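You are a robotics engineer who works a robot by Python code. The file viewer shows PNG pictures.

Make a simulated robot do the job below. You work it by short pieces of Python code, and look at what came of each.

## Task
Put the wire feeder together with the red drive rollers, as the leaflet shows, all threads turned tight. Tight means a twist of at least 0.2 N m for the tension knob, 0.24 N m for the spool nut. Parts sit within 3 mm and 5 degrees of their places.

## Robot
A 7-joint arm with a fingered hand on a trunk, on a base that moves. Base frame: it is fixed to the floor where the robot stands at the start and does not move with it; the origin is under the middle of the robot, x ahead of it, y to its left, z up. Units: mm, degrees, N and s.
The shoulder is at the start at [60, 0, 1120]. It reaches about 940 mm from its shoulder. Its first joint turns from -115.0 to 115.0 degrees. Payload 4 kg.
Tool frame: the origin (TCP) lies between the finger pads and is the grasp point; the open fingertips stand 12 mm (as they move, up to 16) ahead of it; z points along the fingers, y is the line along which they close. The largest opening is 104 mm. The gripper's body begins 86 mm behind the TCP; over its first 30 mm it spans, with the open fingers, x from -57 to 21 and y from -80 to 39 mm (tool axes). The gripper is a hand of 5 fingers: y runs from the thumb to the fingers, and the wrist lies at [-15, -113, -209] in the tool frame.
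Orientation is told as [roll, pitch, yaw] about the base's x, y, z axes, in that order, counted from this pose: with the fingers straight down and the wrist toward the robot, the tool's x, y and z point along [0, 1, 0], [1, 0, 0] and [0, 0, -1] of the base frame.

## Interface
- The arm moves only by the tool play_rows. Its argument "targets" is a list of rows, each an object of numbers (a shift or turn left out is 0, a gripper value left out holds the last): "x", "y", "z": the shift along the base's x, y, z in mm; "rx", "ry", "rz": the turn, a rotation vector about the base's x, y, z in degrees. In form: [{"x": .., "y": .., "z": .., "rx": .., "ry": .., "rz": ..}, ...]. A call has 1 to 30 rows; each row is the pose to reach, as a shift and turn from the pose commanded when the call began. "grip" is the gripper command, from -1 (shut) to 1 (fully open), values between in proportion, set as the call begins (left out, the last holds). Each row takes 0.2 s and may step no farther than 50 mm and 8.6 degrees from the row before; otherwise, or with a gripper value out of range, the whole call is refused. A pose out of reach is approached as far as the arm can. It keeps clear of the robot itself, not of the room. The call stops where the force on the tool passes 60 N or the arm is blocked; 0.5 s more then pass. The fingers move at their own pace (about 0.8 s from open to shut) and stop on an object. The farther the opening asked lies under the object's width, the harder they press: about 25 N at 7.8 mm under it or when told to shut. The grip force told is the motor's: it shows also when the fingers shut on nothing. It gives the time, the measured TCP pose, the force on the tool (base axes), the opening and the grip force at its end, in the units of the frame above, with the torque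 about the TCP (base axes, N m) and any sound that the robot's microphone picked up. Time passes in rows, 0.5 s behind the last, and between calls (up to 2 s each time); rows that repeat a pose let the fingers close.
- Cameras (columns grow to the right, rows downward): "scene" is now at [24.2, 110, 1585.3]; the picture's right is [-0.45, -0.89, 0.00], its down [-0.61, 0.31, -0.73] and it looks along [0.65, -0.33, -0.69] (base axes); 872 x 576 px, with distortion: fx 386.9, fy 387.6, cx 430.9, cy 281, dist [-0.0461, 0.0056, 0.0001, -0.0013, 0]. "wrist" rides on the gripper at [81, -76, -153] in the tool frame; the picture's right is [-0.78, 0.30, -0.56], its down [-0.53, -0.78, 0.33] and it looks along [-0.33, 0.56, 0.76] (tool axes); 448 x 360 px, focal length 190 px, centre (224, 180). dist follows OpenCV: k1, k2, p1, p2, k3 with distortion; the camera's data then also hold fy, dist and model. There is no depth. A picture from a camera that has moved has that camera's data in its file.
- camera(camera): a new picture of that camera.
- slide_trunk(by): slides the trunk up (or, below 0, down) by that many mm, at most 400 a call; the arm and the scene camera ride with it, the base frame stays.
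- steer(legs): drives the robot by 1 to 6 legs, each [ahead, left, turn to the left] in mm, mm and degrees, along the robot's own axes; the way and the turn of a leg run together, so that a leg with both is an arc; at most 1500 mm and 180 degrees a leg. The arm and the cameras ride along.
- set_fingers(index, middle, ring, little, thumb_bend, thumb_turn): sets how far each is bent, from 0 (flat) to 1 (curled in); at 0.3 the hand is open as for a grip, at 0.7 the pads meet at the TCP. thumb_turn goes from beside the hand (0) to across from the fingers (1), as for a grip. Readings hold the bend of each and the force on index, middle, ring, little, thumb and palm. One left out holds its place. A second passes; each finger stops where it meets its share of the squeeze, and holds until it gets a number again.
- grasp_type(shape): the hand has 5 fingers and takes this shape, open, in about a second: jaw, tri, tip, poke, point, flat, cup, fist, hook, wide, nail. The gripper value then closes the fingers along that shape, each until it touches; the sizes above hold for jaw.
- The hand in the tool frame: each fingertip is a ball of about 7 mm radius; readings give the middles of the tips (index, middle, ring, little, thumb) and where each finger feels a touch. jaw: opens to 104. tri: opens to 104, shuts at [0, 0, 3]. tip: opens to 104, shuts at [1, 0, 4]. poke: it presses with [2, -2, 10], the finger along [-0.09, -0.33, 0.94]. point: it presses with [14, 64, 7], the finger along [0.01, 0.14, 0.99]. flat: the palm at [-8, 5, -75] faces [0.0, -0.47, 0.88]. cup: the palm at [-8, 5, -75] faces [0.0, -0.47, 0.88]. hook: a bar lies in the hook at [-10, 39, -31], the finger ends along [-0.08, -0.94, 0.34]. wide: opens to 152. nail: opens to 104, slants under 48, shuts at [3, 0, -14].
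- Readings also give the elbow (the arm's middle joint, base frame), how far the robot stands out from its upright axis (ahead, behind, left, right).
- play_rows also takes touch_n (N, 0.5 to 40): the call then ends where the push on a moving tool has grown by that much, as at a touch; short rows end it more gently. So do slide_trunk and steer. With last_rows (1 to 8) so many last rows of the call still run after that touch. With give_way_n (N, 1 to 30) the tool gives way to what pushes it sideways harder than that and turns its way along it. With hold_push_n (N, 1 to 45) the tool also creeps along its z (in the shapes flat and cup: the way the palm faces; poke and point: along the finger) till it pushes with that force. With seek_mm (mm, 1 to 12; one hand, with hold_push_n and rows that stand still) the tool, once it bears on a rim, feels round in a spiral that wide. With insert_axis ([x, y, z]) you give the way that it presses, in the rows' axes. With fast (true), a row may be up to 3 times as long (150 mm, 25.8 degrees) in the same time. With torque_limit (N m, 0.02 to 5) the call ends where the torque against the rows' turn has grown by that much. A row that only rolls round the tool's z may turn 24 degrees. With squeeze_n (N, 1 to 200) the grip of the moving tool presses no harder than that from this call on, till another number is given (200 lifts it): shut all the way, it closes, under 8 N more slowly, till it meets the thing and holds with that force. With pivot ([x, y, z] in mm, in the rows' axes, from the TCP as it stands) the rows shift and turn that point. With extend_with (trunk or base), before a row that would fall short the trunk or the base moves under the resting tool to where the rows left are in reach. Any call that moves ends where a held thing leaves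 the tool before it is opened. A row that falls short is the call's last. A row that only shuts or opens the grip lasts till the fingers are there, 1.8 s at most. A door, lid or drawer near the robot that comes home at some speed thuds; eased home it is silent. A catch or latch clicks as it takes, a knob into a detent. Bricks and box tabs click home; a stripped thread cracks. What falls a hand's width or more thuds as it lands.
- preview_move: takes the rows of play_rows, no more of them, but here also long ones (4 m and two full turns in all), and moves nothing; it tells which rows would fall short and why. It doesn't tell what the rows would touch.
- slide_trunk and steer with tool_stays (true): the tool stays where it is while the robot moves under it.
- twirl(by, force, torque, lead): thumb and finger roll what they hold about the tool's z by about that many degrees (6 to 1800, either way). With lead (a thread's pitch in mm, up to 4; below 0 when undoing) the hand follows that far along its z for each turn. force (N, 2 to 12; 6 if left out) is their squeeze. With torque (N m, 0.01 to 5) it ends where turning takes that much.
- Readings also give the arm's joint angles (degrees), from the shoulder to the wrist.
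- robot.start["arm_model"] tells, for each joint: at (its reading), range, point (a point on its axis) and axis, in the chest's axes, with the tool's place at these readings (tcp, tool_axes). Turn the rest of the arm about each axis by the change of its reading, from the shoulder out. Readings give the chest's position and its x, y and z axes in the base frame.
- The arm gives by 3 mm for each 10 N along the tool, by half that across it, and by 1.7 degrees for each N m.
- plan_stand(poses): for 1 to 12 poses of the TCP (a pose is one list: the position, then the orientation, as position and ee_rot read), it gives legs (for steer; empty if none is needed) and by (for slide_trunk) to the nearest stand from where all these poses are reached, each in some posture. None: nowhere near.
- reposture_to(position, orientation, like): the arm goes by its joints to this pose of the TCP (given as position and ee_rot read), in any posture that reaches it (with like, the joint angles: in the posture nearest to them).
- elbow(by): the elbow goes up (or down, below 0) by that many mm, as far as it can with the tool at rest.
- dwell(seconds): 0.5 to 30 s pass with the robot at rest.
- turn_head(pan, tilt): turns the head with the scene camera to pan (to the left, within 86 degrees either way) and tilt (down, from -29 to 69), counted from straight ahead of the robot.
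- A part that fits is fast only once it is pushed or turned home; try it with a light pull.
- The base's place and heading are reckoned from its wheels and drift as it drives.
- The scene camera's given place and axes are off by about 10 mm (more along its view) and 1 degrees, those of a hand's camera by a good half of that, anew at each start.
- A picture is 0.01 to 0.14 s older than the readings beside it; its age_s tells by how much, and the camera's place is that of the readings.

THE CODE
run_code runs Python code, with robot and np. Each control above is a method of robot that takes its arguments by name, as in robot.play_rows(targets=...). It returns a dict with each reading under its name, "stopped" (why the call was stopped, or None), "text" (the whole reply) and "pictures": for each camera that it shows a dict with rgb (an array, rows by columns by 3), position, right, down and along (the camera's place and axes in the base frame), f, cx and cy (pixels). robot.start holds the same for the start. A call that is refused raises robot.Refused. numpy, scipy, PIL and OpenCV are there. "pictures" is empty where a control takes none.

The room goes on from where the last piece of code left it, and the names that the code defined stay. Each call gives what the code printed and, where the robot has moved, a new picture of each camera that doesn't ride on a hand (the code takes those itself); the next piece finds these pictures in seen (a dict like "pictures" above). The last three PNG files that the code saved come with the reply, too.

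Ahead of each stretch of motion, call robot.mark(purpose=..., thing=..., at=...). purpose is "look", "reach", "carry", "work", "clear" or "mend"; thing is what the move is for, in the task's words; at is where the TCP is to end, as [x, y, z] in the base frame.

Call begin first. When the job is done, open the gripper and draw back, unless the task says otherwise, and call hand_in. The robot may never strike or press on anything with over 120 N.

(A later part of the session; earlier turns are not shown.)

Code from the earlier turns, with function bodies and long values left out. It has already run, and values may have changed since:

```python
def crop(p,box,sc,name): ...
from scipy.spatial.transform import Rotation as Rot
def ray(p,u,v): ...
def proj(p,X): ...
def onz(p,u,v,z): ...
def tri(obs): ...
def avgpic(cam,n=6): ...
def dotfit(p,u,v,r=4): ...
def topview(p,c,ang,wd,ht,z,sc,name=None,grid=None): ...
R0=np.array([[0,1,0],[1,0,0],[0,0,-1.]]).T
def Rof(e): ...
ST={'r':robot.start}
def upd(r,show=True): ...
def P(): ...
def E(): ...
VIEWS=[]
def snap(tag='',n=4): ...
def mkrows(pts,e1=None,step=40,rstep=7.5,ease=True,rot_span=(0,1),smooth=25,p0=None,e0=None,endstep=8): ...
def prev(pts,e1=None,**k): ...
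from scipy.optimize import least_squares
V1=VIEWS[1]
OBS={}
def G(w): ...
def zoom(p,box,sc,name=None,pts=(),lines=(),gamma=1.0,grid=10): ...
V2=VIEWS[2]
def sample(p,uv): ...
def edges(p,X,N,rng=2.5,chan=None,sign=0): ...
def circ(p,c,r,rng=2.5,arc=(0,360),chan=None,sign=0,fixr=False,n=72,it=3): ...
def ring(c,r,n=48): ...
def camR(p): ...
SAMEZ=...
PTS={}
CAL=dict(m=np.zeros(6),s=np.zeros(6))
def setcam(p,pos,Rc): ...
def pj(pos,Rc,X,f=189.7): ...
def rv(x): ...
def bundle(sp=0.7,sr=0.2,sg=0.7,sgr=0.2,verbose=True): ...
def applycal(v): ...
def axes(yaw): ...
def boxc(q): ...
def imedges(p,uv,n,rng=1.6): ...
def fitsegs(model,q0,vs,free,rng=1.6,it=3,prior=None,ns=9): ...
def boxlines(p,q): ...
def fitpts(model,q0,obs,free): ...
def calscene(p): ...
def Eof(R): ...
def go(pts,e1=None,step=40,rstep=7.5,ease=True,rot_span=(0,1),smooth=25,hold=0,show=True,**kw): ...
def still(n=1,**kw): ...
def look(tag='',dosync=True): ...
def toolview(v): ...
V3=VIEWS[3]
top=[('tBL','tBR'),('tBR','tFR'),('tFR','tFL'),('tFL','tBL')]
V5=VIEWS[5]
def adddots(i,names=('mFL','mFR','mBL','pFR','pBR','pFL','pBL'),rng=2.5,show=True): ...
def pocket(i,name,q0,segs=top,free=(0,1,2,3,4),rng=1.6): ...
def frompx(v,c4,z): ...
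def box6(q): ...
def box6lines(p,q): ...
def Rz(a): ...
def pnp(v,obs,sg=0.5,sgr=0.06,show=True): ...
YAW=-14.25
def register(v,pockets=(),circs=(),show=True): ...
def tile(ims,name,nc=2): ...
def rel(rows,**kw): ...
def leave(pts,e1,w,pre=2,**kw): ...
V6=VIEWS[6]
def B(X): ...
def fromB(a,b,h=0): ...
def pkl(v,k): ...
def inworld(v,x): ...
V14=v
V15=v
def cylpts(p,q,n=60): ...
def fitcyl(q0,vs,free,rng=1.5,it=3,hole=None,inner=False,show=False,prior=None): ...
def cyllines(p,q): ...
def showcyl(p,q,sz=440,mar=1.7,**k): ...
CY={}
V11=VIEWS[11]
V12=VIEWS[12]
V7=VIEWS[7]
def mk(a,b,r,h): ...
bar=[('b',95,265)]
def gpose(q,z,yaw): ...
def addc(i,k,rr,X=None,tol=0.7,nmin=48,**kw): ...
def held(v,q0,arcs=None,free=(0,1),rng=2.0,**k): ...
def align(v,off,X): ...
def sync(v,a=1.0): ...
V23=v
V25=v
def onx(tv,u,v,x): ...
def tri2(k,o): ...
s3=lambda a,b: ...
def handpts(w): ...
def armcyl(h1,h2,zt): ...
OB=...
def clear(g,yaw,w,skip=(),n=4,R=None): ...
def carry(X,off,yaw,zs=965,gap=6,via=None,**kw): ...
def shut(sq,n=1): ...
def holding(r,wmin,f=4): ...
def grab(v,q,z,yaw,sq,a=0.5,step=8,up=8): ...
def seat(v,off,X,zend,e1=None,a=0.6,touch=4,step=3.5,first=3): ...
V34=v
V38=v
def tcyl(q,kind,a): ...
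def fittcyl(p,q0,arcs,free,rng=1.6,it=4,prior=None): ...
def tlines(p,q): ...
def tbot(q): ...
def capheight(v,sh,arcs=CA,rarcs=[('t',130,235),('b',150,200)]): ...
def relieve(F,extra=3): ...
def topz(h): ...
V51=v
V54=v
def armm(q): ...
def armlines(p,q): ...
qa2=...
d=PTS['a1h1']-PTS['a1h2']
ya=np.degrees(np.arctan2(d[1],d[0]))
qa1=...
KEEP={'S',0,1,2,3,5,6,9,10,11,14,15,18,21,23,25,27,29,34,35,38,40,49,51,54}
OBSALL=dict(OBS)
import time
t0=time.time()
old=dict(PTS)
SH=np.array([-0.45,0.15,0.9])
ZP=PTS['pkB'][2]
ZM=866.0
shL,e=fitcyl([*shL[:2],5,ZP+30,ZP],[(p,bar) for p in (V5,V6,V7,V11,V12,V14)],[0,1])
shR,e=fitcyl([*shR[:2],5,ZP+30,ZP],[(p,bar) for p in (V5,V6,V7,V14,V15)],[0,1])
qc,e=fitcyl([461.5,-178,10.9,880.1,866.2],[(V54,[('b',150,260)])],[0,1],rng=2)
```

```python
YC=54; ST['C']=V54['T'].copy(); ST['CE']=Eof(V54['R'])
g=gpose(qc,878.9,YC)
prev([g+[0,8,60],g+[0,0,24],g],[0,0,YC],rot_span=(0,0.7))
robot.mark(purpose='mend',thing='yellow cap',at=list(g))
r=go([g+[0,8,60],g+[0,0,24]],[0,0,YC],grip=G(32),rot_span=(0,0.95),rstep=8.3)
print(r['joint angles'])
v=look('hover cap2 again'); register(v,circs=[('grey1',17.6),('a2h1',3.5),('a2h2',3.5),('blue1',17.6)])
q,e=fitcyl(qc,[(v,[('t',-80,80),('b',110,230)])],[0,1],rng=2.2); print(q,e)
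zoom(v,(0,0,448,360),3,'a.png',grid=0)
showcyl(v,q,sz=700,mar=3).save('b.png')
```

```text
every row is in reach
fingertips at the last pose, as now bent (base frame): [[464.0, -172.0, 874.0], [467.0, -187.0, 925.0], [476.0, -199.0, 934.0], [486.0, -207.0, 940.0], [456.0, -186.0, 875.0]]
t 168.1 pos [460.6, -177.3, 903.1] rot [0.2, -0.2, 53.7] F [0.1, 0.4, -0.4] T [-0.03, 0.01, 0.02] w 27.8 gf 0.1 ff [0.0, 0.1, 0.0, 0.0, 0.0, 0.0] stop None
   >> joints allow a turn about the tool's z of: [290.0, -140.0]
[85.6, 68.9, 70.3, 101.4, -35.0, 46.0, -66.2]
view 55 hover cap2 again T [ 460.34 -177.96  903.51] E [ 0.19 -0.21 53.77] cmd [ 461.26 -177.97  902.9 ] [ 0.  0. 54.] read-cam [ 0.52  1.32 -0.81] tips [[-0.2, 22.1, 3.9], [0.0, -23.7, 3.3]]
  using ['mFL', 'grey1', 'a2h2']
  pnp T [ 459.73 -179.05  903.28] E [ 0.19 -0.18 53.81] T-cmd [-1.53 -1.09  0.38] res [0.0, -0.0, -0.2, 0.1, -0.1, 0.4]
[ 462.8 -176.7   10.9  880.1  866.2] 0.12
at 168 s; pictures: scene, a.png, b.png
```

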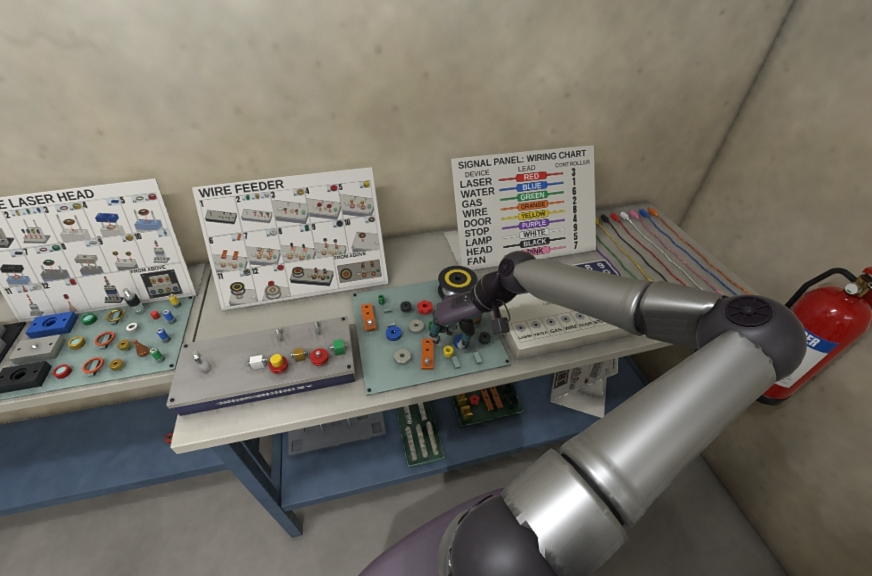

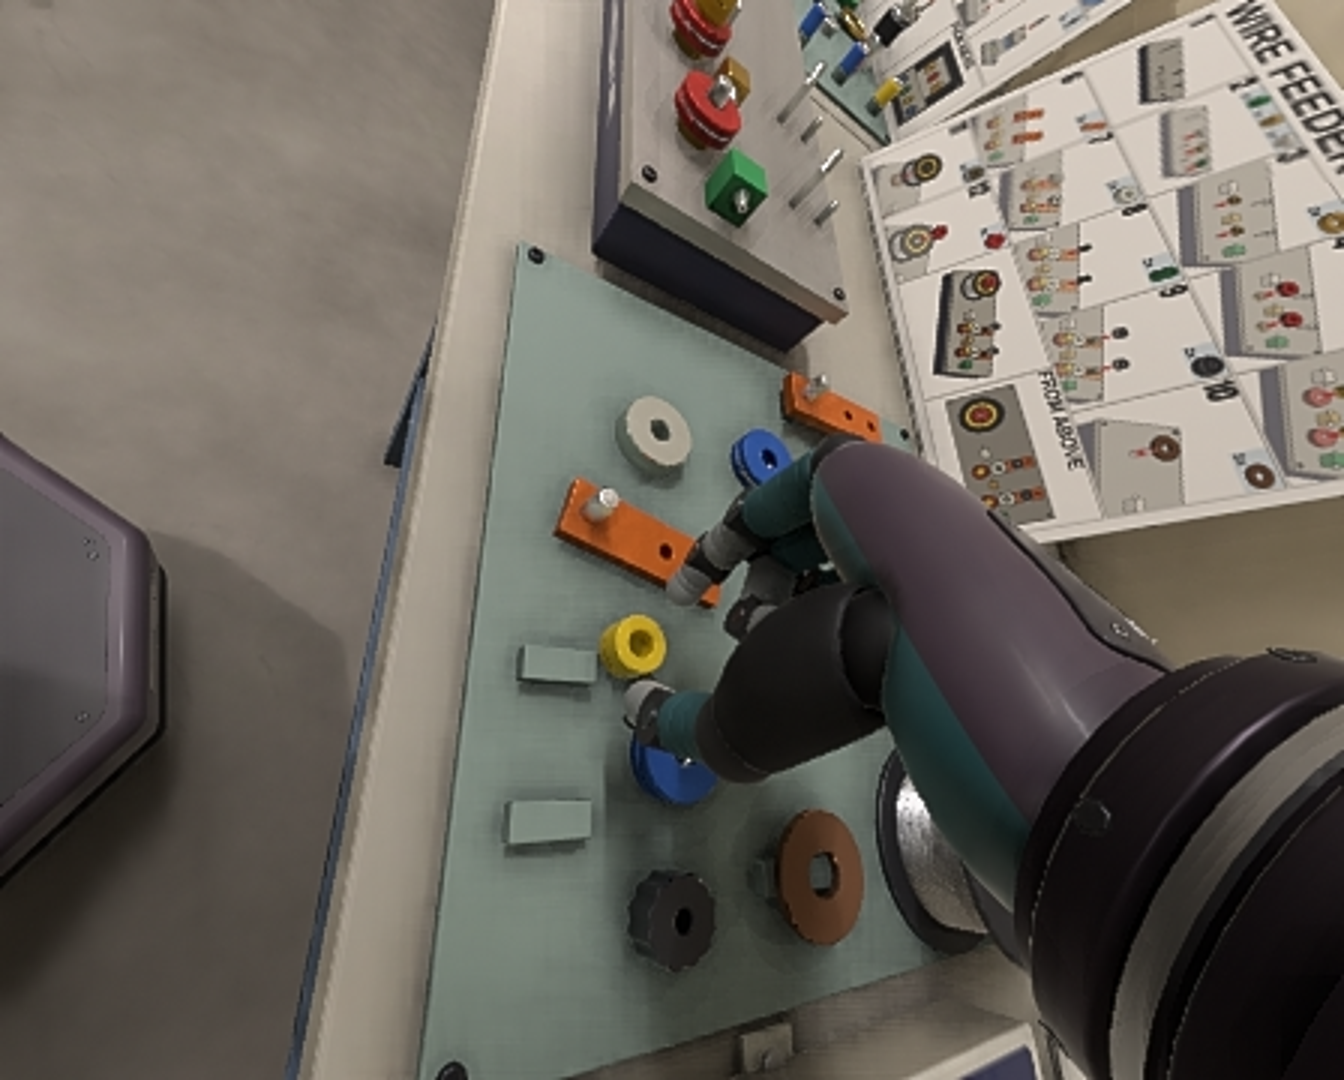

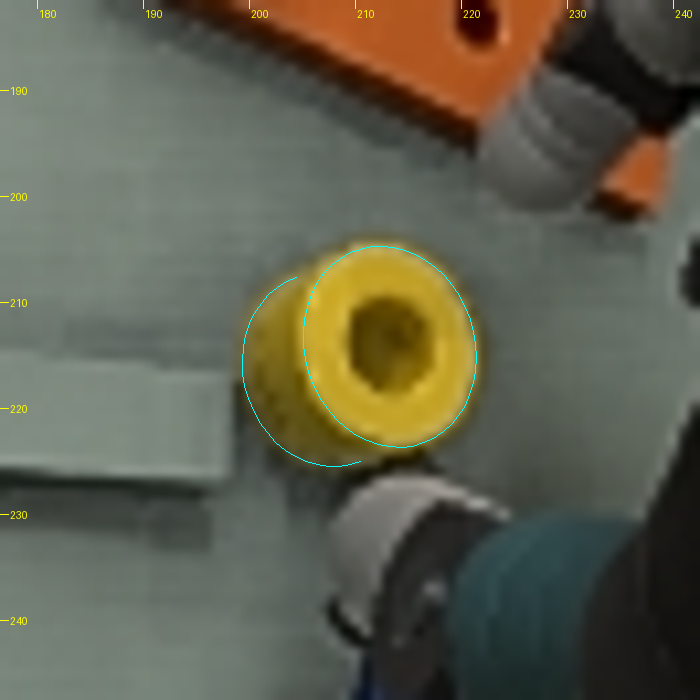

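```python
V55=v
qcap=q.copy()
_hp=handpts
def handpts(w):
    o=_hp(w)
    o+=[('cam',np.array([-76,81,153.]),26),('palm',np.array([5,-5,95.]),30),('palm',np.array([5,-32,90.]),27),('palm',np.array([20,-45,70.]),14),('wrist',np.array([-55,-15,130.]),42),('wrist',np.array([-113,-15,209.]),50)]
    return o
def Rw(yaw,th): return Rz(yaw)@rv([-th,0,0])
def tpose(c,yaw,th): return np.array(c,float)-Rw(yaw,th)@[0.1,-0.3,-3.5]
OB['plate']=[(*fromB(a,b)[:2],10,ZP) for a in np.arange(-45,90,9) for b in (-95,-80,-65,-50,-35)]+[(*fromB(-45,b)[:2],10,ZP) for b in np.arange(-20,245,10)]
for s,sh in (('L',shL),('R',shR)): OB['roll'+s]=[(sh[0],sh[1],18,ZP+20)]
OB['capL']=[(shL[0],shL[1],11,ZP+37)]
def ground(g,R,w):
    o={}
    for nm,p,r in handpts(w):
        X=g+R@p
        if B(X)[0]+r>-118 and (nm not in('index','thumb') or p[2]>5): o[nm]=min(o.get(nm,99),round(float(X[2]-r-ZM),1))
    return min((a,b) for b,a in o.items())
def chk(c,yaw,th,w,skip=()):
    R=Rw(yaw,th); g=tpose(c,yaw,th); return clear(g,yaw,w,skip,3,R),ground(g,R,w)
c1=np.array([qcap[0],qcap[1],875.2])
for y in (50,55,60):
    for th in (40,45,50): print('pick',y,th,chk(c1,y,th,30))
for L in ([476,-30],[470,-40],[480,-35],[520,-35]):
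    for y in (30,45,60):
        print(L,y,chk([*L,877],y,-42,30),chk([*L,877],y,55,30))
for y in (-50,-30,-14,10,30,50): print('final',y,chk([shR[0],shR[1],ZP+31],y,-35,28,['shR']))
```

```text
pick 50 40 ([(0.2, 'arm2', 'index'), (1.0, 'ribsp1', 'thumb'), (8.9, 'blue2', 'thumb')], (7.7, 'index'))
pick 50 45 ([(-0.2, 'arm2', 'index'), (0.5, 'ribsp1', 'thumb'), (8.9, 'blue2', 'thumb')], (7.1, 'index'))
pick 50 50 ([(-0.7, 'arm2', 'index'), (-0.0, 'ribsp1', 'thumb'), (8.9, 'blue2', 'thumb')], (6.4, 'index'))
pick 55 40 ([(0.4, 'arm2', 'index'), (2.8, 'ribsp1', 'thumb'), (7.0, 'blue2', 'thumb')], (7.7, 'index'))
pick 55 45 ([(0.0, 'arm2', 'index'), (2.3, 'ribsp1', 'thumb'), (7.0, 'blue2', 'thumb')], (7.1, 'index'))
pick 55 50 ([(-0.6, 'arm2', 'index'), (1.7, 'ribsp1', 'thumb'), (7.0, 'blue2', 'thumb')], (6.4, 'index'))
pick 60 40 ([(0.5, 'arm2', 'index'), (4.6, 'ribsp1', 'thumb'), (5.1, 'blue2', 'thumb')], (7.7, 'index'))
pick 60 45 ([(0.0, 'arm2', 'index'), (4.1, 'ribsp1', 'thumb'), (5.1, 'blue2', 'thumb')], (7.1, 'index'))
pick 60 50 ([(-2.4, 'arm2', 'index'), (3.5, 'ribsp1', 'thumb'), (5.1, 'blue2', 'thumb')], (6.4, 'index'))
[476, -30] 30 ([(0.4, 'grey1', 'little'), (13.4, 'blue1', 'little'), (31.6, 'plate', 'index')], (9.7, 'thumb')) ([(-7.0, 'plate', 'index'), (27.4, 'gG', 'index'), (31.9, 'grey1', 'thumb')], (7.4, 'thumb'))
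[476, -30] 45 ([(1.8, 'grey1', 'little'), (10.8, 'blue1', 'palm'), (20.7, 'plate', 'index')], (9.7, 'thumb')) ([(-0.1, 'plate', 'index'), (26.2, 'grey1', 'thumb'), (37.5, 'gG', 'index')], (7.4, 'thumb'))
[476, -30] 60 ([(9.0, 'grey1', 'thumb'), (11.9, 'plate', 'index'), (17.4, 'blue1', 'palm')], (9.7, 'thumb')) ([(9.1, 'plate', 'index'), (20.4, 'grey1', 'thumb'), (46.4, 'arm2', 'thumb')], (7.4, 'thumb'))
[470, -40] 30 ([(0.4, 'grey1', 'little'), (15.5, 'blue1', 'little'), (26.0, 'arm2', 'thumb')], (9.7, 'thumb')) ([(4.2, 'plate', 'index'), (27.7, 'grey1', 'index'), (37.3, 'gG', 'index')], (7.4, 'thumb'))
[470, -40] 45 ([(0.4, 'grey1', 'little'), (11.0, 'blue1', 'palm'), (25.5, 'arm2', 'thumb')], (9.7, 'thumb')) ([(11.5, 'plate', 'index'), (25.0, 'grey1', 'thumb'), (42.0, 'arm2', 'thumb')], (7.4, 'thumb'))
[470, -40] 60 ([(4.1, 'grey1', 'little'), (13.3, 'blue1', 'palm'), (22.9, 'plate', 'index')], (9.7, 'thumb')) ([(19.3, 'grey1', 'thumb'), (19.6, 'plate', 'index'), (36.8, 'arm2', 'thumb')], (7.4, 'thumb'))
[480, -35] 30 ([(0.4, 'grey1', 'little'), (8.6, 'blue1', 'little'), (30.3, 'grey2', 'palm')], (9.7, 'thumb')) ([(-6.5, 'plate', 'index'), (25.5, 'grey1', 'thumb'), (26.2, 'gG', 'index')], (7.4, 'thumb'))
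[480, -35] 45 ([(2.9, 'grey1', 'little'), (9.8, 'blue1', 'palm'), (24.5, 'plate', 'index')], (9.7, 'thumb')) ([(1.9, 'plate', 'index'), (19.9, 'grey1', 'thumb'), (35.2, 'gG', 'index')], (7.4, 'thumb'))
[480, -35] 60 ([(5.1, 'grey1', 'thumb'), (14.0, 'blue1', 'palm'), (15.6, 'plate', 'index')], (9.7, 'thumb')) ([(8.7, 'plate', 'index'), (14.1, 'grey1', 'thumb'), (41.8, 'arm2', 'thumb')], (7.4, 'thumb'))
[520, -35] 30 ([(0.4, 'blue1', 'little'), (1.0, 'grey1', 'thumb'), (13.5, 'arm1', 'ring')], (9.7, 'thumb')) ([(-11.0, 'plate', 'index'), (-5.1, 'gG', 'index'), (9.5, 'grey1', 'thumb')], (7.4, 'thumb'))
[520, -35] 45 ([(-0.9, 'grey1', 'thumb'), (0.4, 'blue1', 'little'), (1.7, 'arm1', 'little')], (9.7, 'thumb')) ([(-11.0, 'plate', 'index'), (0.6, 'gG', 'index'), (5.0, 'grey1', 'thumb')], (7.4, 'thumb'))
[520, -35] 60 ([(-5.0, 'arm1', 'palm'), (-0.7, 'grey1', 'thumb'), (5.8, 'plate', 'index')], (9.7, 'thumb')) ([(-8.2, 'plate', 'index'), (0.3, 'grey1', 'thumb'), (10.8, 'gG', 'index')], (7.4, 'thumb'))
final -50 ([(4.0, 'rollR', 'thumb'), (8.6, 'gG', 'index'), (23.6, 'plate', 'thumb')], (74.2, 'thumb'))
final -30 ([(4.0, 'rollR', 'thumb'), (13.8, 'gG', 'index'), (23.6, 'plate', 'thumb')], (74.2, 'thumb'))
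final -14 ([(4.0, 'rollR', 'thumb'), (17.2, 'gG', 'ring'), (19.1, 'gB', 'index')], (74.2, 'thumb'))
final 10 ([(4.0, 'rollR', 'thumb'), (12.4, 'gB', 'index'), (17.2, 'gG', 'ring')], (74.2, 'thumb'))
final 30 ([(4.0, 'rollR', 'thumb'), (9.1, 'gB', 'index'), (15.1, 'stR', 'ring')], (74.2, 'thumb'))
final 50 ([(3.6, 'stR', 'little'), (4.0, 'rollR', 'thumb'), (7.6, 'gB', 'index')], (74.2, 'thumb'))
at 168 s; pictures: none, as the robot has not moved
```

```python
def prevseq(seq):
    p0=ST['C']; Rc=Rof(ST['CE']); rows=[]
    for pos,R in seq:
        w_=Rot.from_matrix(R@R0@Rc.T).as_rotvec(degrees=True); rows.append(dict(zip(['x','y','z','rx','ry','rz'],[float(a) for a in np.r_[np.array(pos)-p0,w_]])))
    return robot.preview_move(targets=rows)['text']
sync(V55,0.7)
for L,y in (([474,-26],60),([472,-30],65),([478,-28],55)):
    print(L,y,chk([*L,877],y,-45,30),chk([*L,877],y,50,30))
L=np.array([474,-27,877.]); YF=60
def tp(c,y,th,dz=0): return (tpose(c,y,th)+[0,0,dz],Rw(y,th))
cf=np.array([shR[0],shR[1],ZP+31])
seq=[tp(c1,57,45,15),tp(c1,57,45),tp(c1,57,45,30),tp((c1+L)/2,YF,0,45),tp(L,YF,-45,20),tp(L,YF,-45),tp(L,YF,0),tp(L,YF,50),tp(L,YF,50,60),tp((L+cf)/2,25,5,80),tp(cf,YAW,-40,30),tp(cf,YAW,-40)]
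for n in (2,6,8,12): print(n,prevseq(seq[:n]))
```

```text
[474, -26] 60 ([(8.7, 'plate', 'index'), (10.5, 'grey1', 'thumb'), (16.9, 'blue1', 'palm')], (9.2, 'little')) ([(8.5, 'plate', 'index'), (24.7, 'grey1', 'thumb'), (50.2, 'arm2', 'thumb')], (8.2, 'index'))
[472, -30] 65 ([(8.5, 'grey1', 'thumb'), (10.8, 'plate', 'index'), (17.7, 'blue1', 'palm')], (9.2, 'little')) ([(16.1, 'plate', 'index'), (21.5, 'grey1', 'thumb'), (44.3, 'arm2', 'thumb')], (8.2, 'index'))
[478, -28] 55 ([(9.4, 'grey1', 'thumb'), (10.4, 'blue1', 'palm'), (12.4, 'plate', 'index')], (9.2, 'little')) ([(2.1, 'plate', 'index'), (22.3, 'grey1', 'thumb'), (42.7, 'gG', 'index')], (8.2, 'index'))
2 every row is in reach
fingertips at the last pose, as now bent (base frame): [[476.0, -158.0, 875.0], [437.0, -164.0, 917.0], [439.0, -168.0, 934.0], [442.0, -172.0, 947.0], [450.0, -196.0, 875.0]]
6 every row is in reach
fingertips at the last pose, as now bent (base frame): [[486.0, -7.0, 877.0], [509.0, -51.0, 906.0], [523.0, -62.0, 902.0], [533.0, -69.0, 898.0], [463.0, -48.0, 878.0]]
8 every row is in reach
fingertips at the last pose, as now bent (base frame): [[486.0, -8.0, 876.0], [445.0, -14.0, 916.0], [445.0, -18.0, 933.0], [448.0, -20.0, 946.0], [463.0, -47.0, 877.0]]
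12 every row is in reach
fingertips at the last pose, as now bent (base frame): [[564.0, 79.0, 940.0], [529.0, 47.0, 974.0], [521.0, 31.0, 971.0], [517.0, 18.0, 968.0], [519.0, 89.0, 941.0]]
at 168 s; pictures: scene
```

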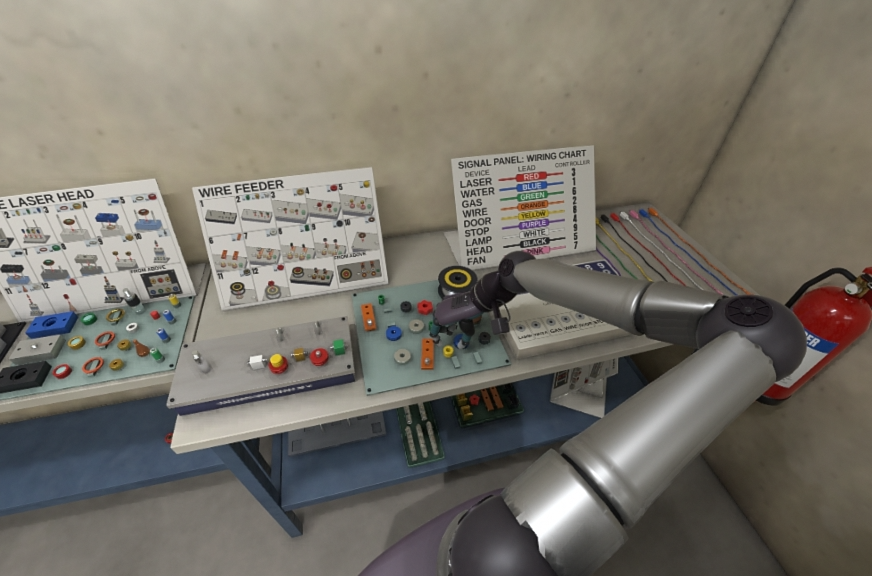

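```python
def EofW(y,th): return Eof(Rw(y,th)@R0)
c1=np.array([qcap[0],qcap[1],875.8])-Rz(57)@[0.8,0,0]
g=tpose(c1,57,45)
robot.mark(purpose='mend',thing='yellow cap',at=list(g))
r=go([g+[0,0,13]],EofW(57,45),rstep=8)
print(r['joint angles'],r['elbow'])
v=look('tilted at cap'); register(v,circs=[('grey1',17.6),('grey2',17.6),('a2h1',3.5),('a2h2',3.5),('k2h',3.3),('blue1',17.6)])
q,e=fitcyl(qcap,[(v,[('t',-80,80),('b',120,240)])],[0,1],rng=2.2); print(q,e,qcap)
zoom(v,(0,0,448,360),3,'a.png',grid=0)
showcyl(v,q,sz=700,mar=3).save('b.png')
```

```text
t 170.2 pos [460.2, -175.7, 891.9] rot [-44.9, -0.1, 56.8] F [0.6, -0.3, 0.2] T [0.0, -0.01, -0.02] w 27.8 gf 0.1 ff [0.1, 0.1, 0.1, 0.1, 0.0, 0.0] stop None
   >> joints allow a turn about the tool's z of: [120.0, -310.0]
[83.1, 52.5, 46.2, 128.7, -53.9, -20.9, -75.2] [91.5, -275.9, 1336.4]
view 56 tilted at cap T [ 459.6  -175.85  891.46] E [-44.94  -0.15  56.82] cmd [ 460.08 -175.96  891.06] [-45.   0.  57.] read-cam [1.19 0.31 0.88] tips [[-0.2, 22.1, 3.9], [0.0, -23.7, 3.3]]
  using ['a2h1']
  pnp T [ 459.1  -176.36  890.87] E [-44.97  -0.17  56.82] T-cmd [-0.98 -0.4  -0.19] res [-0.2, 0.1]
[ 462.9 -177.8   10.9  880.1  866.2] 0.28 [ 462.8 -176.7   10.9  880.1  866.2]
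at 170 s; pictures: scene, a.png, b.png
```

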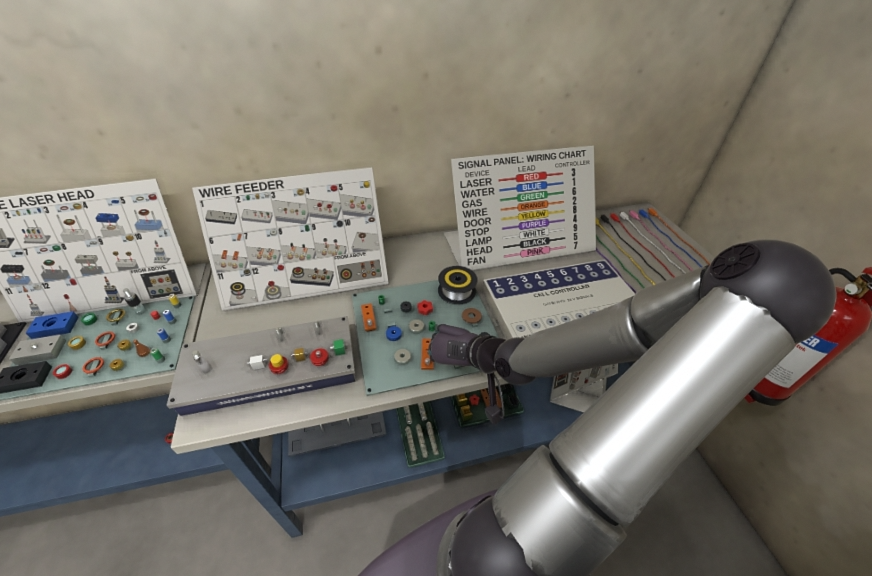

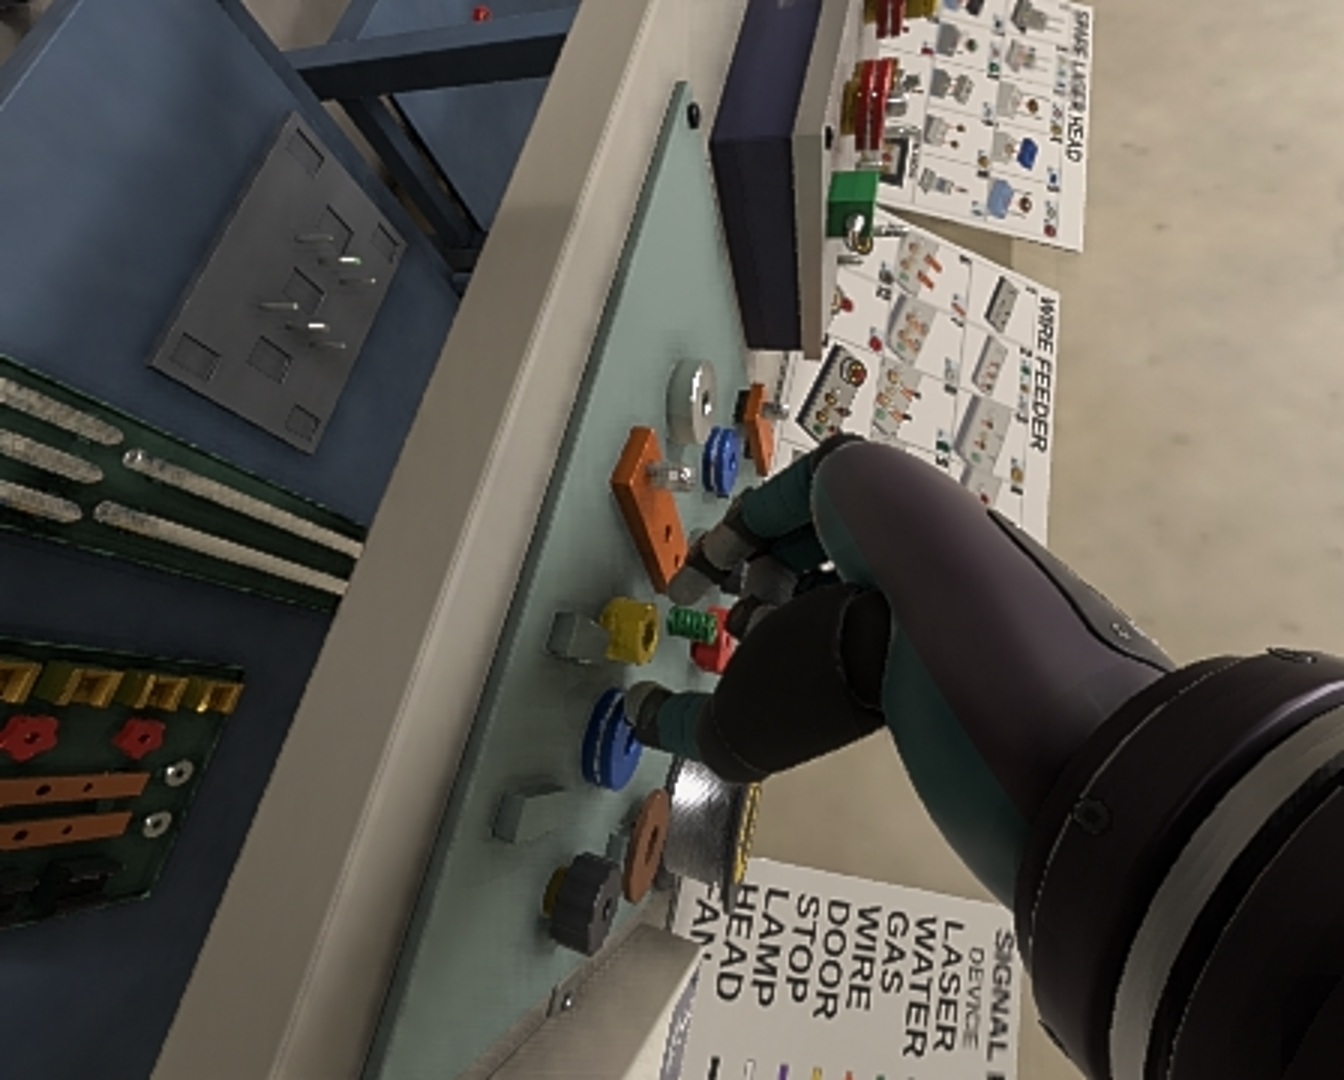

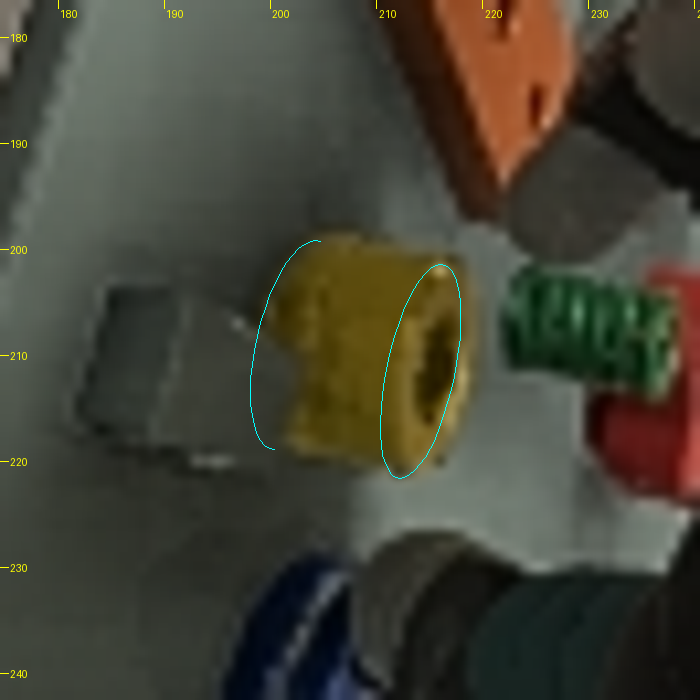

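```python
V56=v
q,e=fitcyl([462.4,-177,11,881.5,866.2,5.4],[(V55,[('t',-100,100),('h',0,360)]),(V56,[('t',-95,95),('h',0,360)])],[0,1,2,3,5],rng=1.8); print(q,e); qcap=q
sync(V56,0.5)
c1=np.array([q[0],q[1],875.8])-Rz(57)@[0.6,0,0]; g=tpose(c1,57,45)
r=go([g+[0,0,6],g],EofW(57,45),step=5,touch_n=4)
r=shut(6)
v=look('cap pinched tilted'); register(v,circs=[('a2h1',3.5),('a2h2',3.5)])
print('ball centre - cap',inworld(v,[0.1,-0.3,-3.5])-[q[0],q[1],ZM])
showcyl(v,q,sz=700,mar=3).save('b.png')
```

```text
[ 461.4 -176.8   11.   882.1  866.2    5.4] 0.11
t 171.4 pos [460.5, -175.5, 879.0] rot [-44.8, -0.1, 56.8] F [0.0, -0.4, 0.5] T [0.01, -0.01, -0.01] w 27.8 gf 0.1 ff [0.0, 0.1, 0.0, 0.0, 0.1, 0.0] stop None
   >> joints allow a turn about the tool's z of: [110.0, -310.0]
t 172.6 pos [460.5, -175.4, 878.9] rot [-45.1, -0.1, 56.7] F [-0.8, 0.0, 0.3] T [0.0, 0.04, 0.03] w 16.1 gf 6.5 ff [5.9, 0.1, 0.0, 0.1, 6.1, 0.0] stop None
   >> mean force: [0.06, -0.06, -0.21] | touch: [[-0.6, 9.3, 4.5], -, -, -, [-0.3, -12.4, 2.7]] | joints allow a turn about the tool's z of: [110.0, -310.0]
view 57 cap pinched tilted T [ 461.3  -175.7   878.17] E [-45.02  -0.08  56.75] cmd [ 458.72 -175.93  878.06] [-45.   0.  57.] read-cam [-1.6   0.6   1.45] tips [[0.7, 13.9, 4.3], [0.5, -17.2, 3.2]]
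  using []
  pnp T [ 461.84 -175.79  877.52] E [-44.96  -0.07  56.79] T-cmd [ 3.12  0.14 -0.55] res []
ball centre - cap [ 2.8 -0.4  9.3]
at 173 s; pictures: scene, b.png
```

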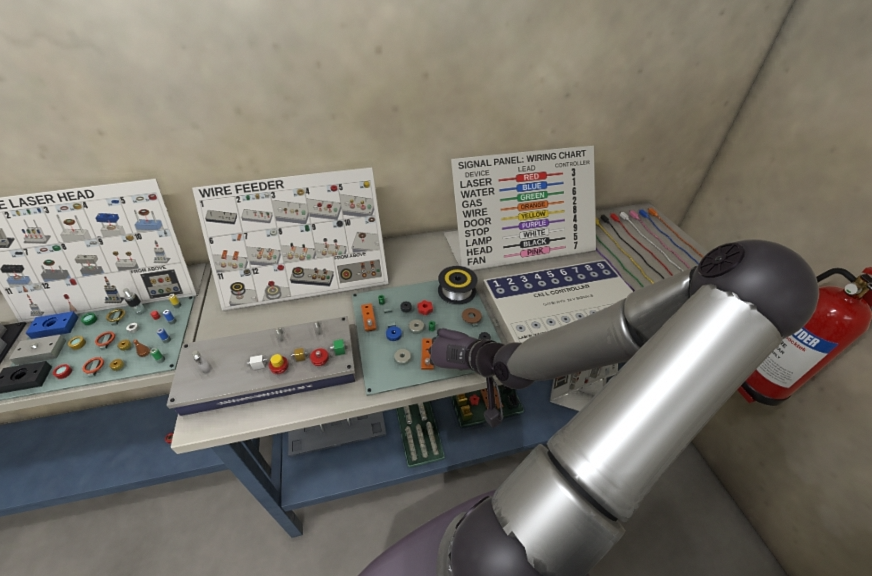

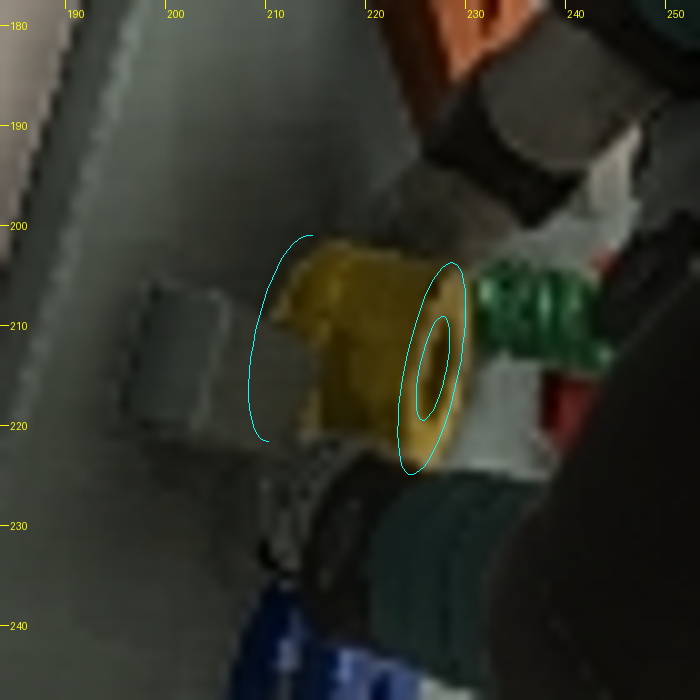

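```python
ST['C']=0.5*(ST['C']+v['T'])
L=np.array([473,-28,ZM+11]); YF=62
g=tpose(L,YF,-45); p=ST['C']
robot.mark(purpose='mend',thing='yellow cap',at=list(g))
r=go([p+[0,0,42],g+[0,-10,46],g+[0,0,10]],EofW(YF,-45),rstep=7.5,rot_span=(0.1,0.92),step=25)
print(r['joint angles'],r['elbow'])
v=look('cap on side, above mat'); register(v,circs=[('grey1',17.6),('grey2',17.6),('a2h1',3.5),('a2h2',3.5),('blue1',17.6)])
zoom(v,(0,0,448,360),3,'a.png',grid=0)
zoom(v,(190,185,255,245),12,'b.png');
```

```text
t 177.3 pos [475.1, -27.1, 891.2] rot [44.8, 0.1, 62.2] F [0.4, -0.4, -0.1] T [0.0, 0.01, -0.04] w 16.1 gf 5.5 ff [5.7, 0.0, 0.1, 0.0, 5.7, 0.0] stop None
   >> touch: [[0.1, 10.3, 4.3], -, -, -, [1.1, -11.0, 3.3]] | joints allow a turn about the tool's z of: [190.0, -50.0]
[57.3, 83.9, 66.4, 77.1, -20.5, 77.3, -48.5] [251.0, -292.6, 1158.9]
view 58 cap on side, above mat T [475.8  -27.99 890.48] E [44.79 -0.   62.17] cmd [474.95 -29.15 889.69] [45.  0. 62.] read-cam [-1.39  1.79  1.44] tips [[0.7, 13.9, 4.3], [0.5, -17.2, 3.2]]
  using ['mFL', 'pFR', 'pBR', 'a2h2']
  pnp T [473.82 -28.74 890.3 ] E [44.87 -0.04 62.2 ] T-cmd [-1.13  0.41  0.62] res [-0.2, -0.2, -0.1, 0.0, -0.4, -0.1, -0.3, 0.5]
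at 177 s; pictures: scene, a.png, b.png
```

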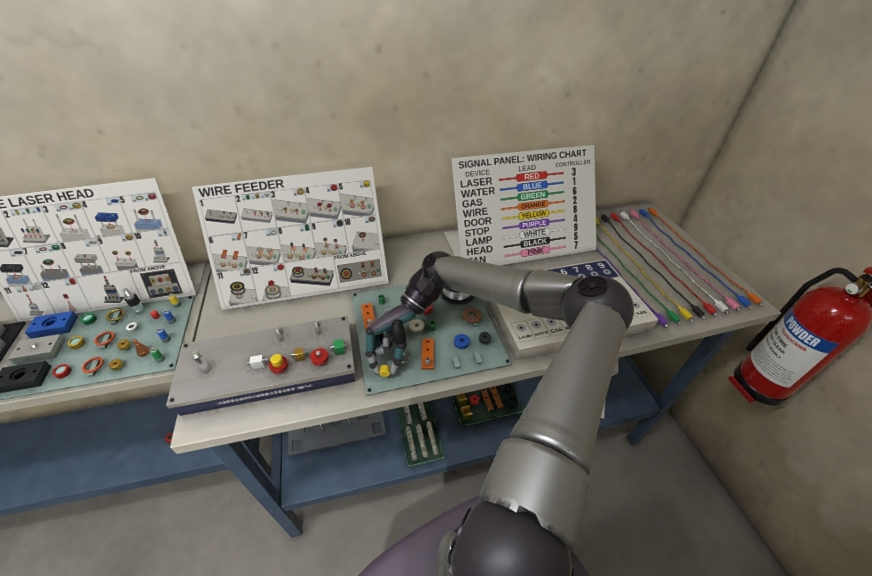

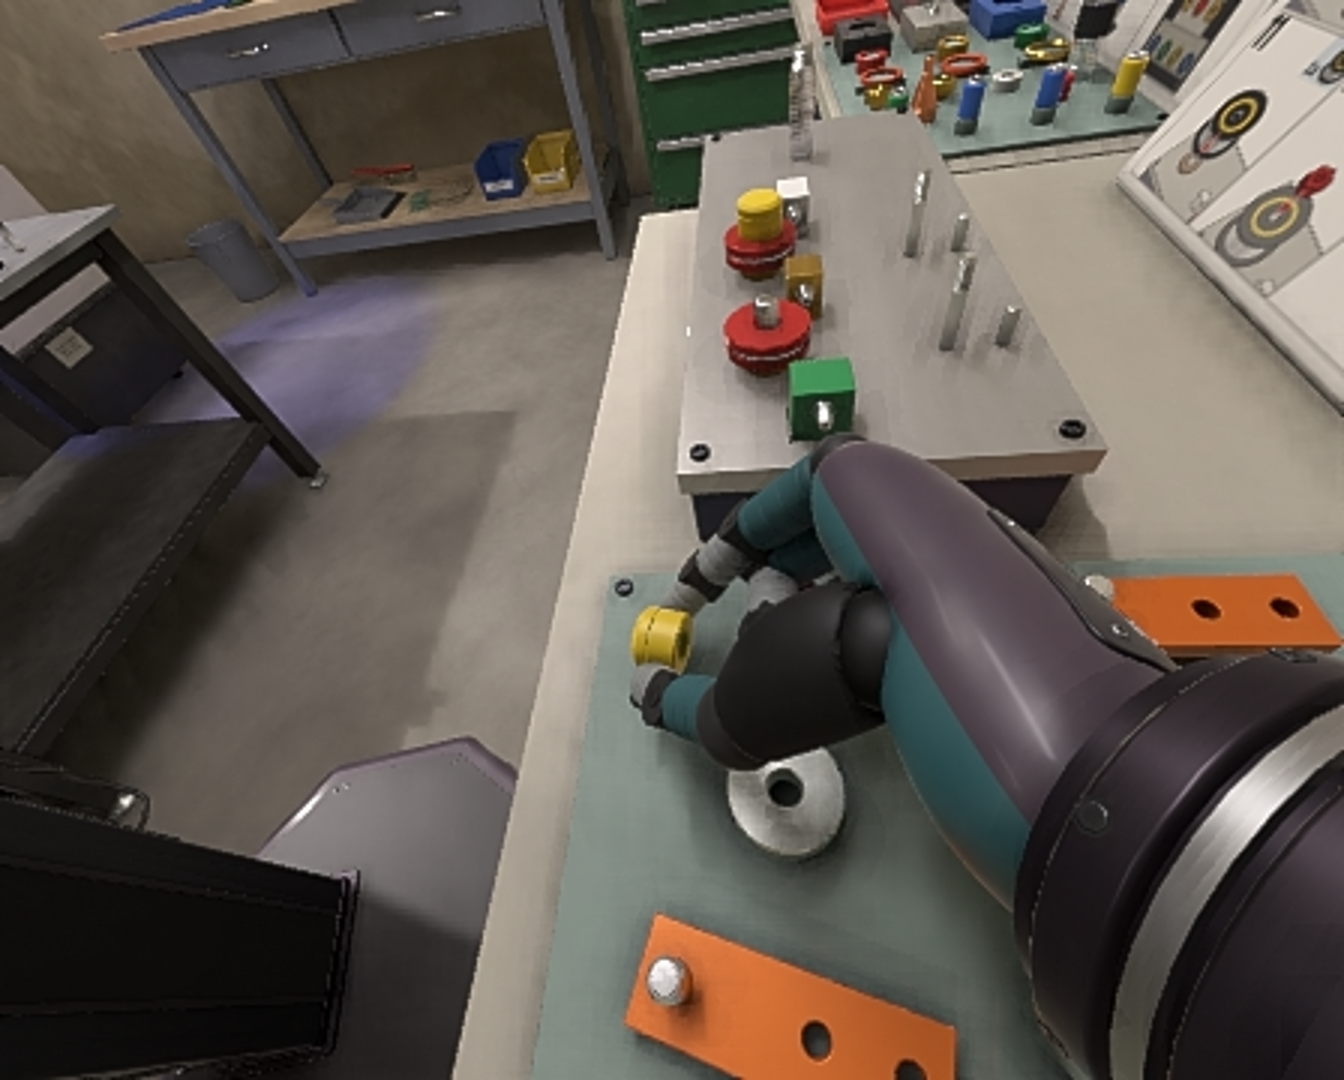

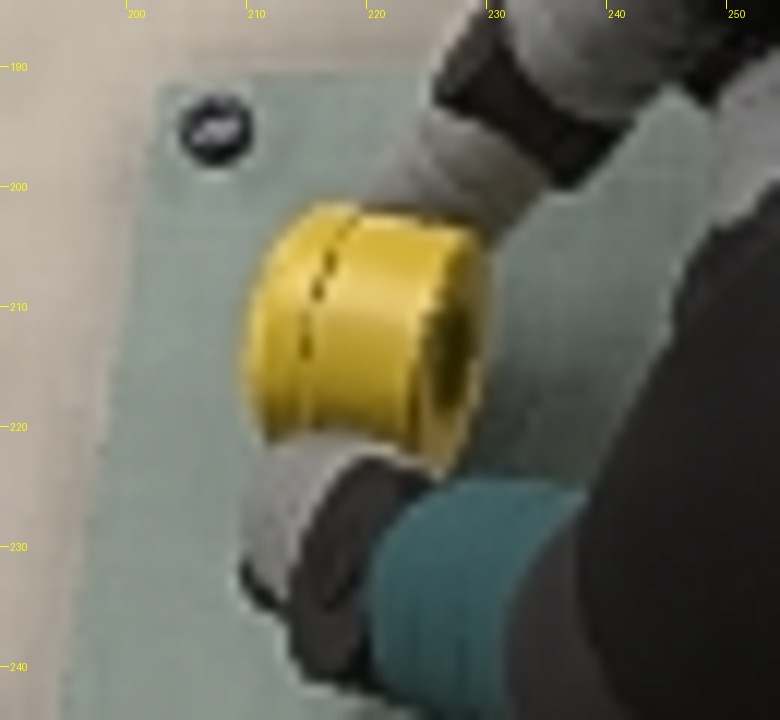

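```python
V58=v; sync(v,0.7); p=ST['C']
r=go([p+[0,0,-14]],step=3,ease=False,touch_n=2.5)
v=look('cap set on side'); register(v,circs=[('a2h1',3.5),('a2h2',3.5),('a1h1',3.4),('a1h2',3.4)]); sync(v)
bc=inworld(v,[0.1,-0.3,-3.5]); print('ball centre',bc)
r=still(1,grip=G(30))
v=look('cap released on side'); register(v,circs=[('a2h1',3.5),('a2h2',3.5),('a1h1',3.4),('a1h2',3.4)]); V60=v
zoom(v,(190,185,255,245),12,'b.png');
```

```text
t 179.2 pos [476.1, -29.4, 878.7] rot [44.8, 0.0, 62.2] F [-0.6, 0.1, 0.9] T [-0.03, -0.01, 0.01] w 16.1 gf 5.9 ff [6.5, 0.0, 0.1, 0.0, 6.0, 0.0] stop stopped in row 5: the force on the tool changed by as much as was asked; the commanded pose now lies on the row's line, as far along as the tool got
   >> touch: [[0.2, 11.7, 5.5], -, -, -, [1.2, -10.7, 2.8]] | joints allow a turn about the tool's z of: [190.0, -50.0] | stopped in row 5: the force on the tool changed by as much as was asked; the commanded pose now lies on the row's line, as far along as the tool got
view 59 cap set on side T [475.38 -29.08 877.35] E [44.86 -0.06 62.19] cmd [476.1 -29.4 878.7] [44.8  0.  62.2] read-cam [ 1.44 -0.65  2.7 ] tips [[-0.1, 15.3, 4.3], [0.5, -16.1, 2.9]]
  using ['mFL', 'pFR', 'a2h2', 'a1h1', 'a1h2']
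  pnp T [473.82 -28.63 877.31] E [44.91 -0.12 62.25] T-cmd [-2.28  0.77 -1.39] res [-0.0, 0.0, -0.2, -0.0, -0.1, 0.9, 0.0, -0.2, -0.1, -0.2]
ball centre [471.9 -27.5 874.6]
t 180.7 pos [474.6, -27.9, 878.4] rot [44.8, 0.1, 62.2] F [0.5, -0.3, 1.3] T [0.04, -0.01, 0.0] w 29.8 gf 0.0 ff [1.1, 0.0, 0.0, 0.0, 0.6, 0.1] stop None
   >> mean force: [-0.06, -0.27, 0.81] | touch: [[-5.2, 24.3, 10.9], -, -, -, [-4.8, -25.4, 12.2]] | joints allow a turn about the tool's z of: [190.0, -50.0]
view 60 cap released on side T [474.08 -28.05 877.85] E [44.85  0.07 62.16] cmd [473.82 -28.63 877.31] [44.91 -0.12 62.25] read-cam [1.03 0.31 1.09] tips [[-0.1, 23.4, 3.7], [0.7, -22.6, 2.8]]
  using ['mFL', 'pFR', 'a2h2', 'a1h1', 'a1h2']
  pnp T [473.05 -28.2  877.5 ] E [44.88  0.06 62.2 ] T-cmd [-0.77  0.43  0.19] res [0.0, 0.1, 0.1, 0.1, -0.0, 0.8, -0.1, -0.2, -0.1, -0.2]
at 181 s; pictures: scene, b.png
```

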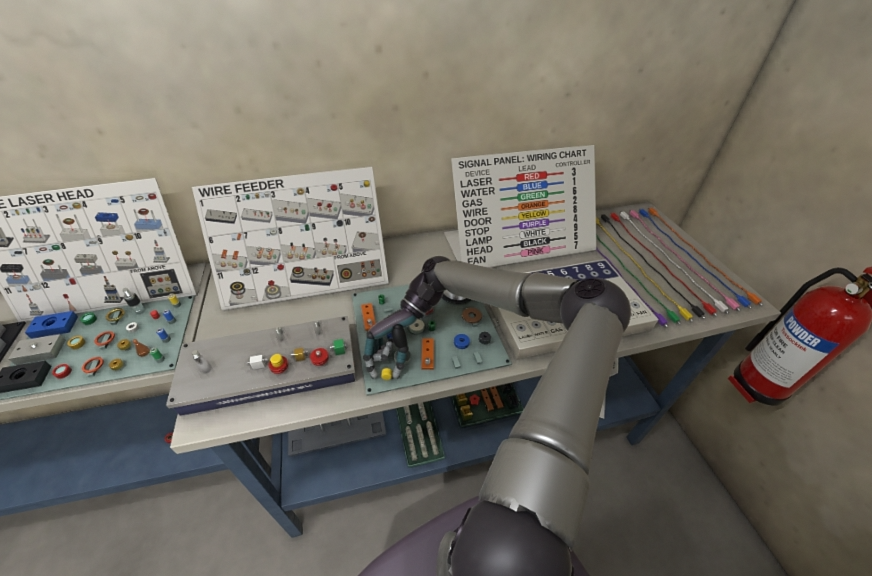

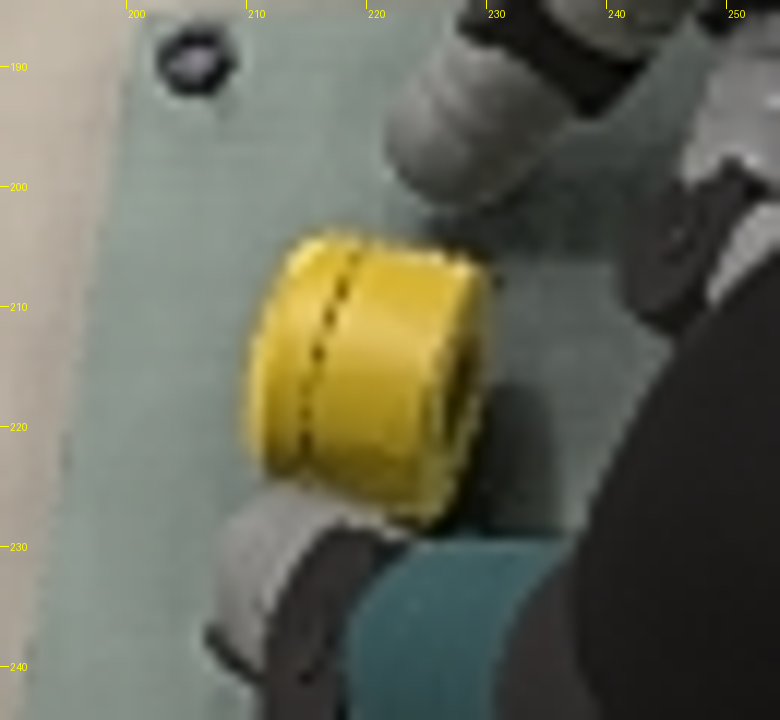

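```python
from scipy.spatial import ConvexHull
def capmesh(c,R):
    """c = middle of the open end, R[:,2] = axis toward the closed end"""
    a=np.linspace(0,2*np.pi,72,endpoint=False); o=[]
    for rr,z in ((10.6,0),(11,0.5),(11,14),(10.4,15.3),(9.2,16)):
        o.append(np.stack([rr*np.cos(a),rr*np.sin(a),z+0*a],1))
    return np.array(c)+np.vstack(o)@R.T
def outline(p,X):
    uv=proj(p,X); h=ConvexHull(uv); return uv[h.vertices]
def densify(o,ds=0.8):
    o=np.vstack([o,o[:1]]); s=np.r_[0,np.cumsum(np.linalg.norm(np.diff(o,axis=0),axis=1))]; t=np.arange(0,s[-1],ds)
    q=np.stack([np.interp(t,s,o[:,k]) for k in range(2)],1); d=np.roll(q,-1,0)-np.roll(q,1,0); n=np.stack([d[:,1],-d[:,0]],1); n/=np.linalg.norm(n,axis=1)[:,None]
    if ((q-q.mean(0))*n).sum()<0: n=-n
    return q,n
def sdist(o,pts):
    h=ConvexHull(o); return (pts@h.equations[:,:2].T+h.equations[:,2]).max(1)
def fitsil(mesh,x0,vs,rng=2.0,it=4,prior=None):
    """vs: list of (view, keep(uv)->mask)"""
    x=np.array(x0,float)
    for k in range(it):
        data=[]
        for p,keep in vs:
            q,n=densify(outline(p,mesh(x))); m=keep(q); e,s=imedges(p,q[m],n[m],rng if k<2 else 1.2); data.append((p,e[s>2]))
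        def res(y):
            X=mesh(y); o=[sdist(proj(p,X),e) for p,e in data]
            if prior: o.append(np.atleast_1d(prior(y)))
            return np.concatenate(o)
        s=least_squares(res,x,loss='cauchy',f_scale=0.3); x=s.x
    return x,round(float(np.median(np.abs(s.fun))),2)
def lyingR(yaw):  # axis (toward closed end) horizontal, pointing to yaw+90
    return Rz(yaw)@rv([-90,0,0])
def lying(x): return capmesh([x[0],x[1],ZM+11],lyingR(x[2]))
x0=np.r_[(bc-Rz(62)@[2,6.5,0])[:2],62]
keep60=lambda q:~((q[:,1]>222)&(q[:,0]<222))
xl,e=fitsil(lying,x0,[(V60,keep60)],rng=3); print(x0,xl,e)
o=outline(V60,lying(xl)); zoom(V60,(190,185,255,245),12,'b.png',lines=[np.vstack([o,o[:1]])]);
```

```text
[476.7 -32.3  62. ] [477.  -34.2  66.8] 0.31
at 181 s; pictures: b.png
```

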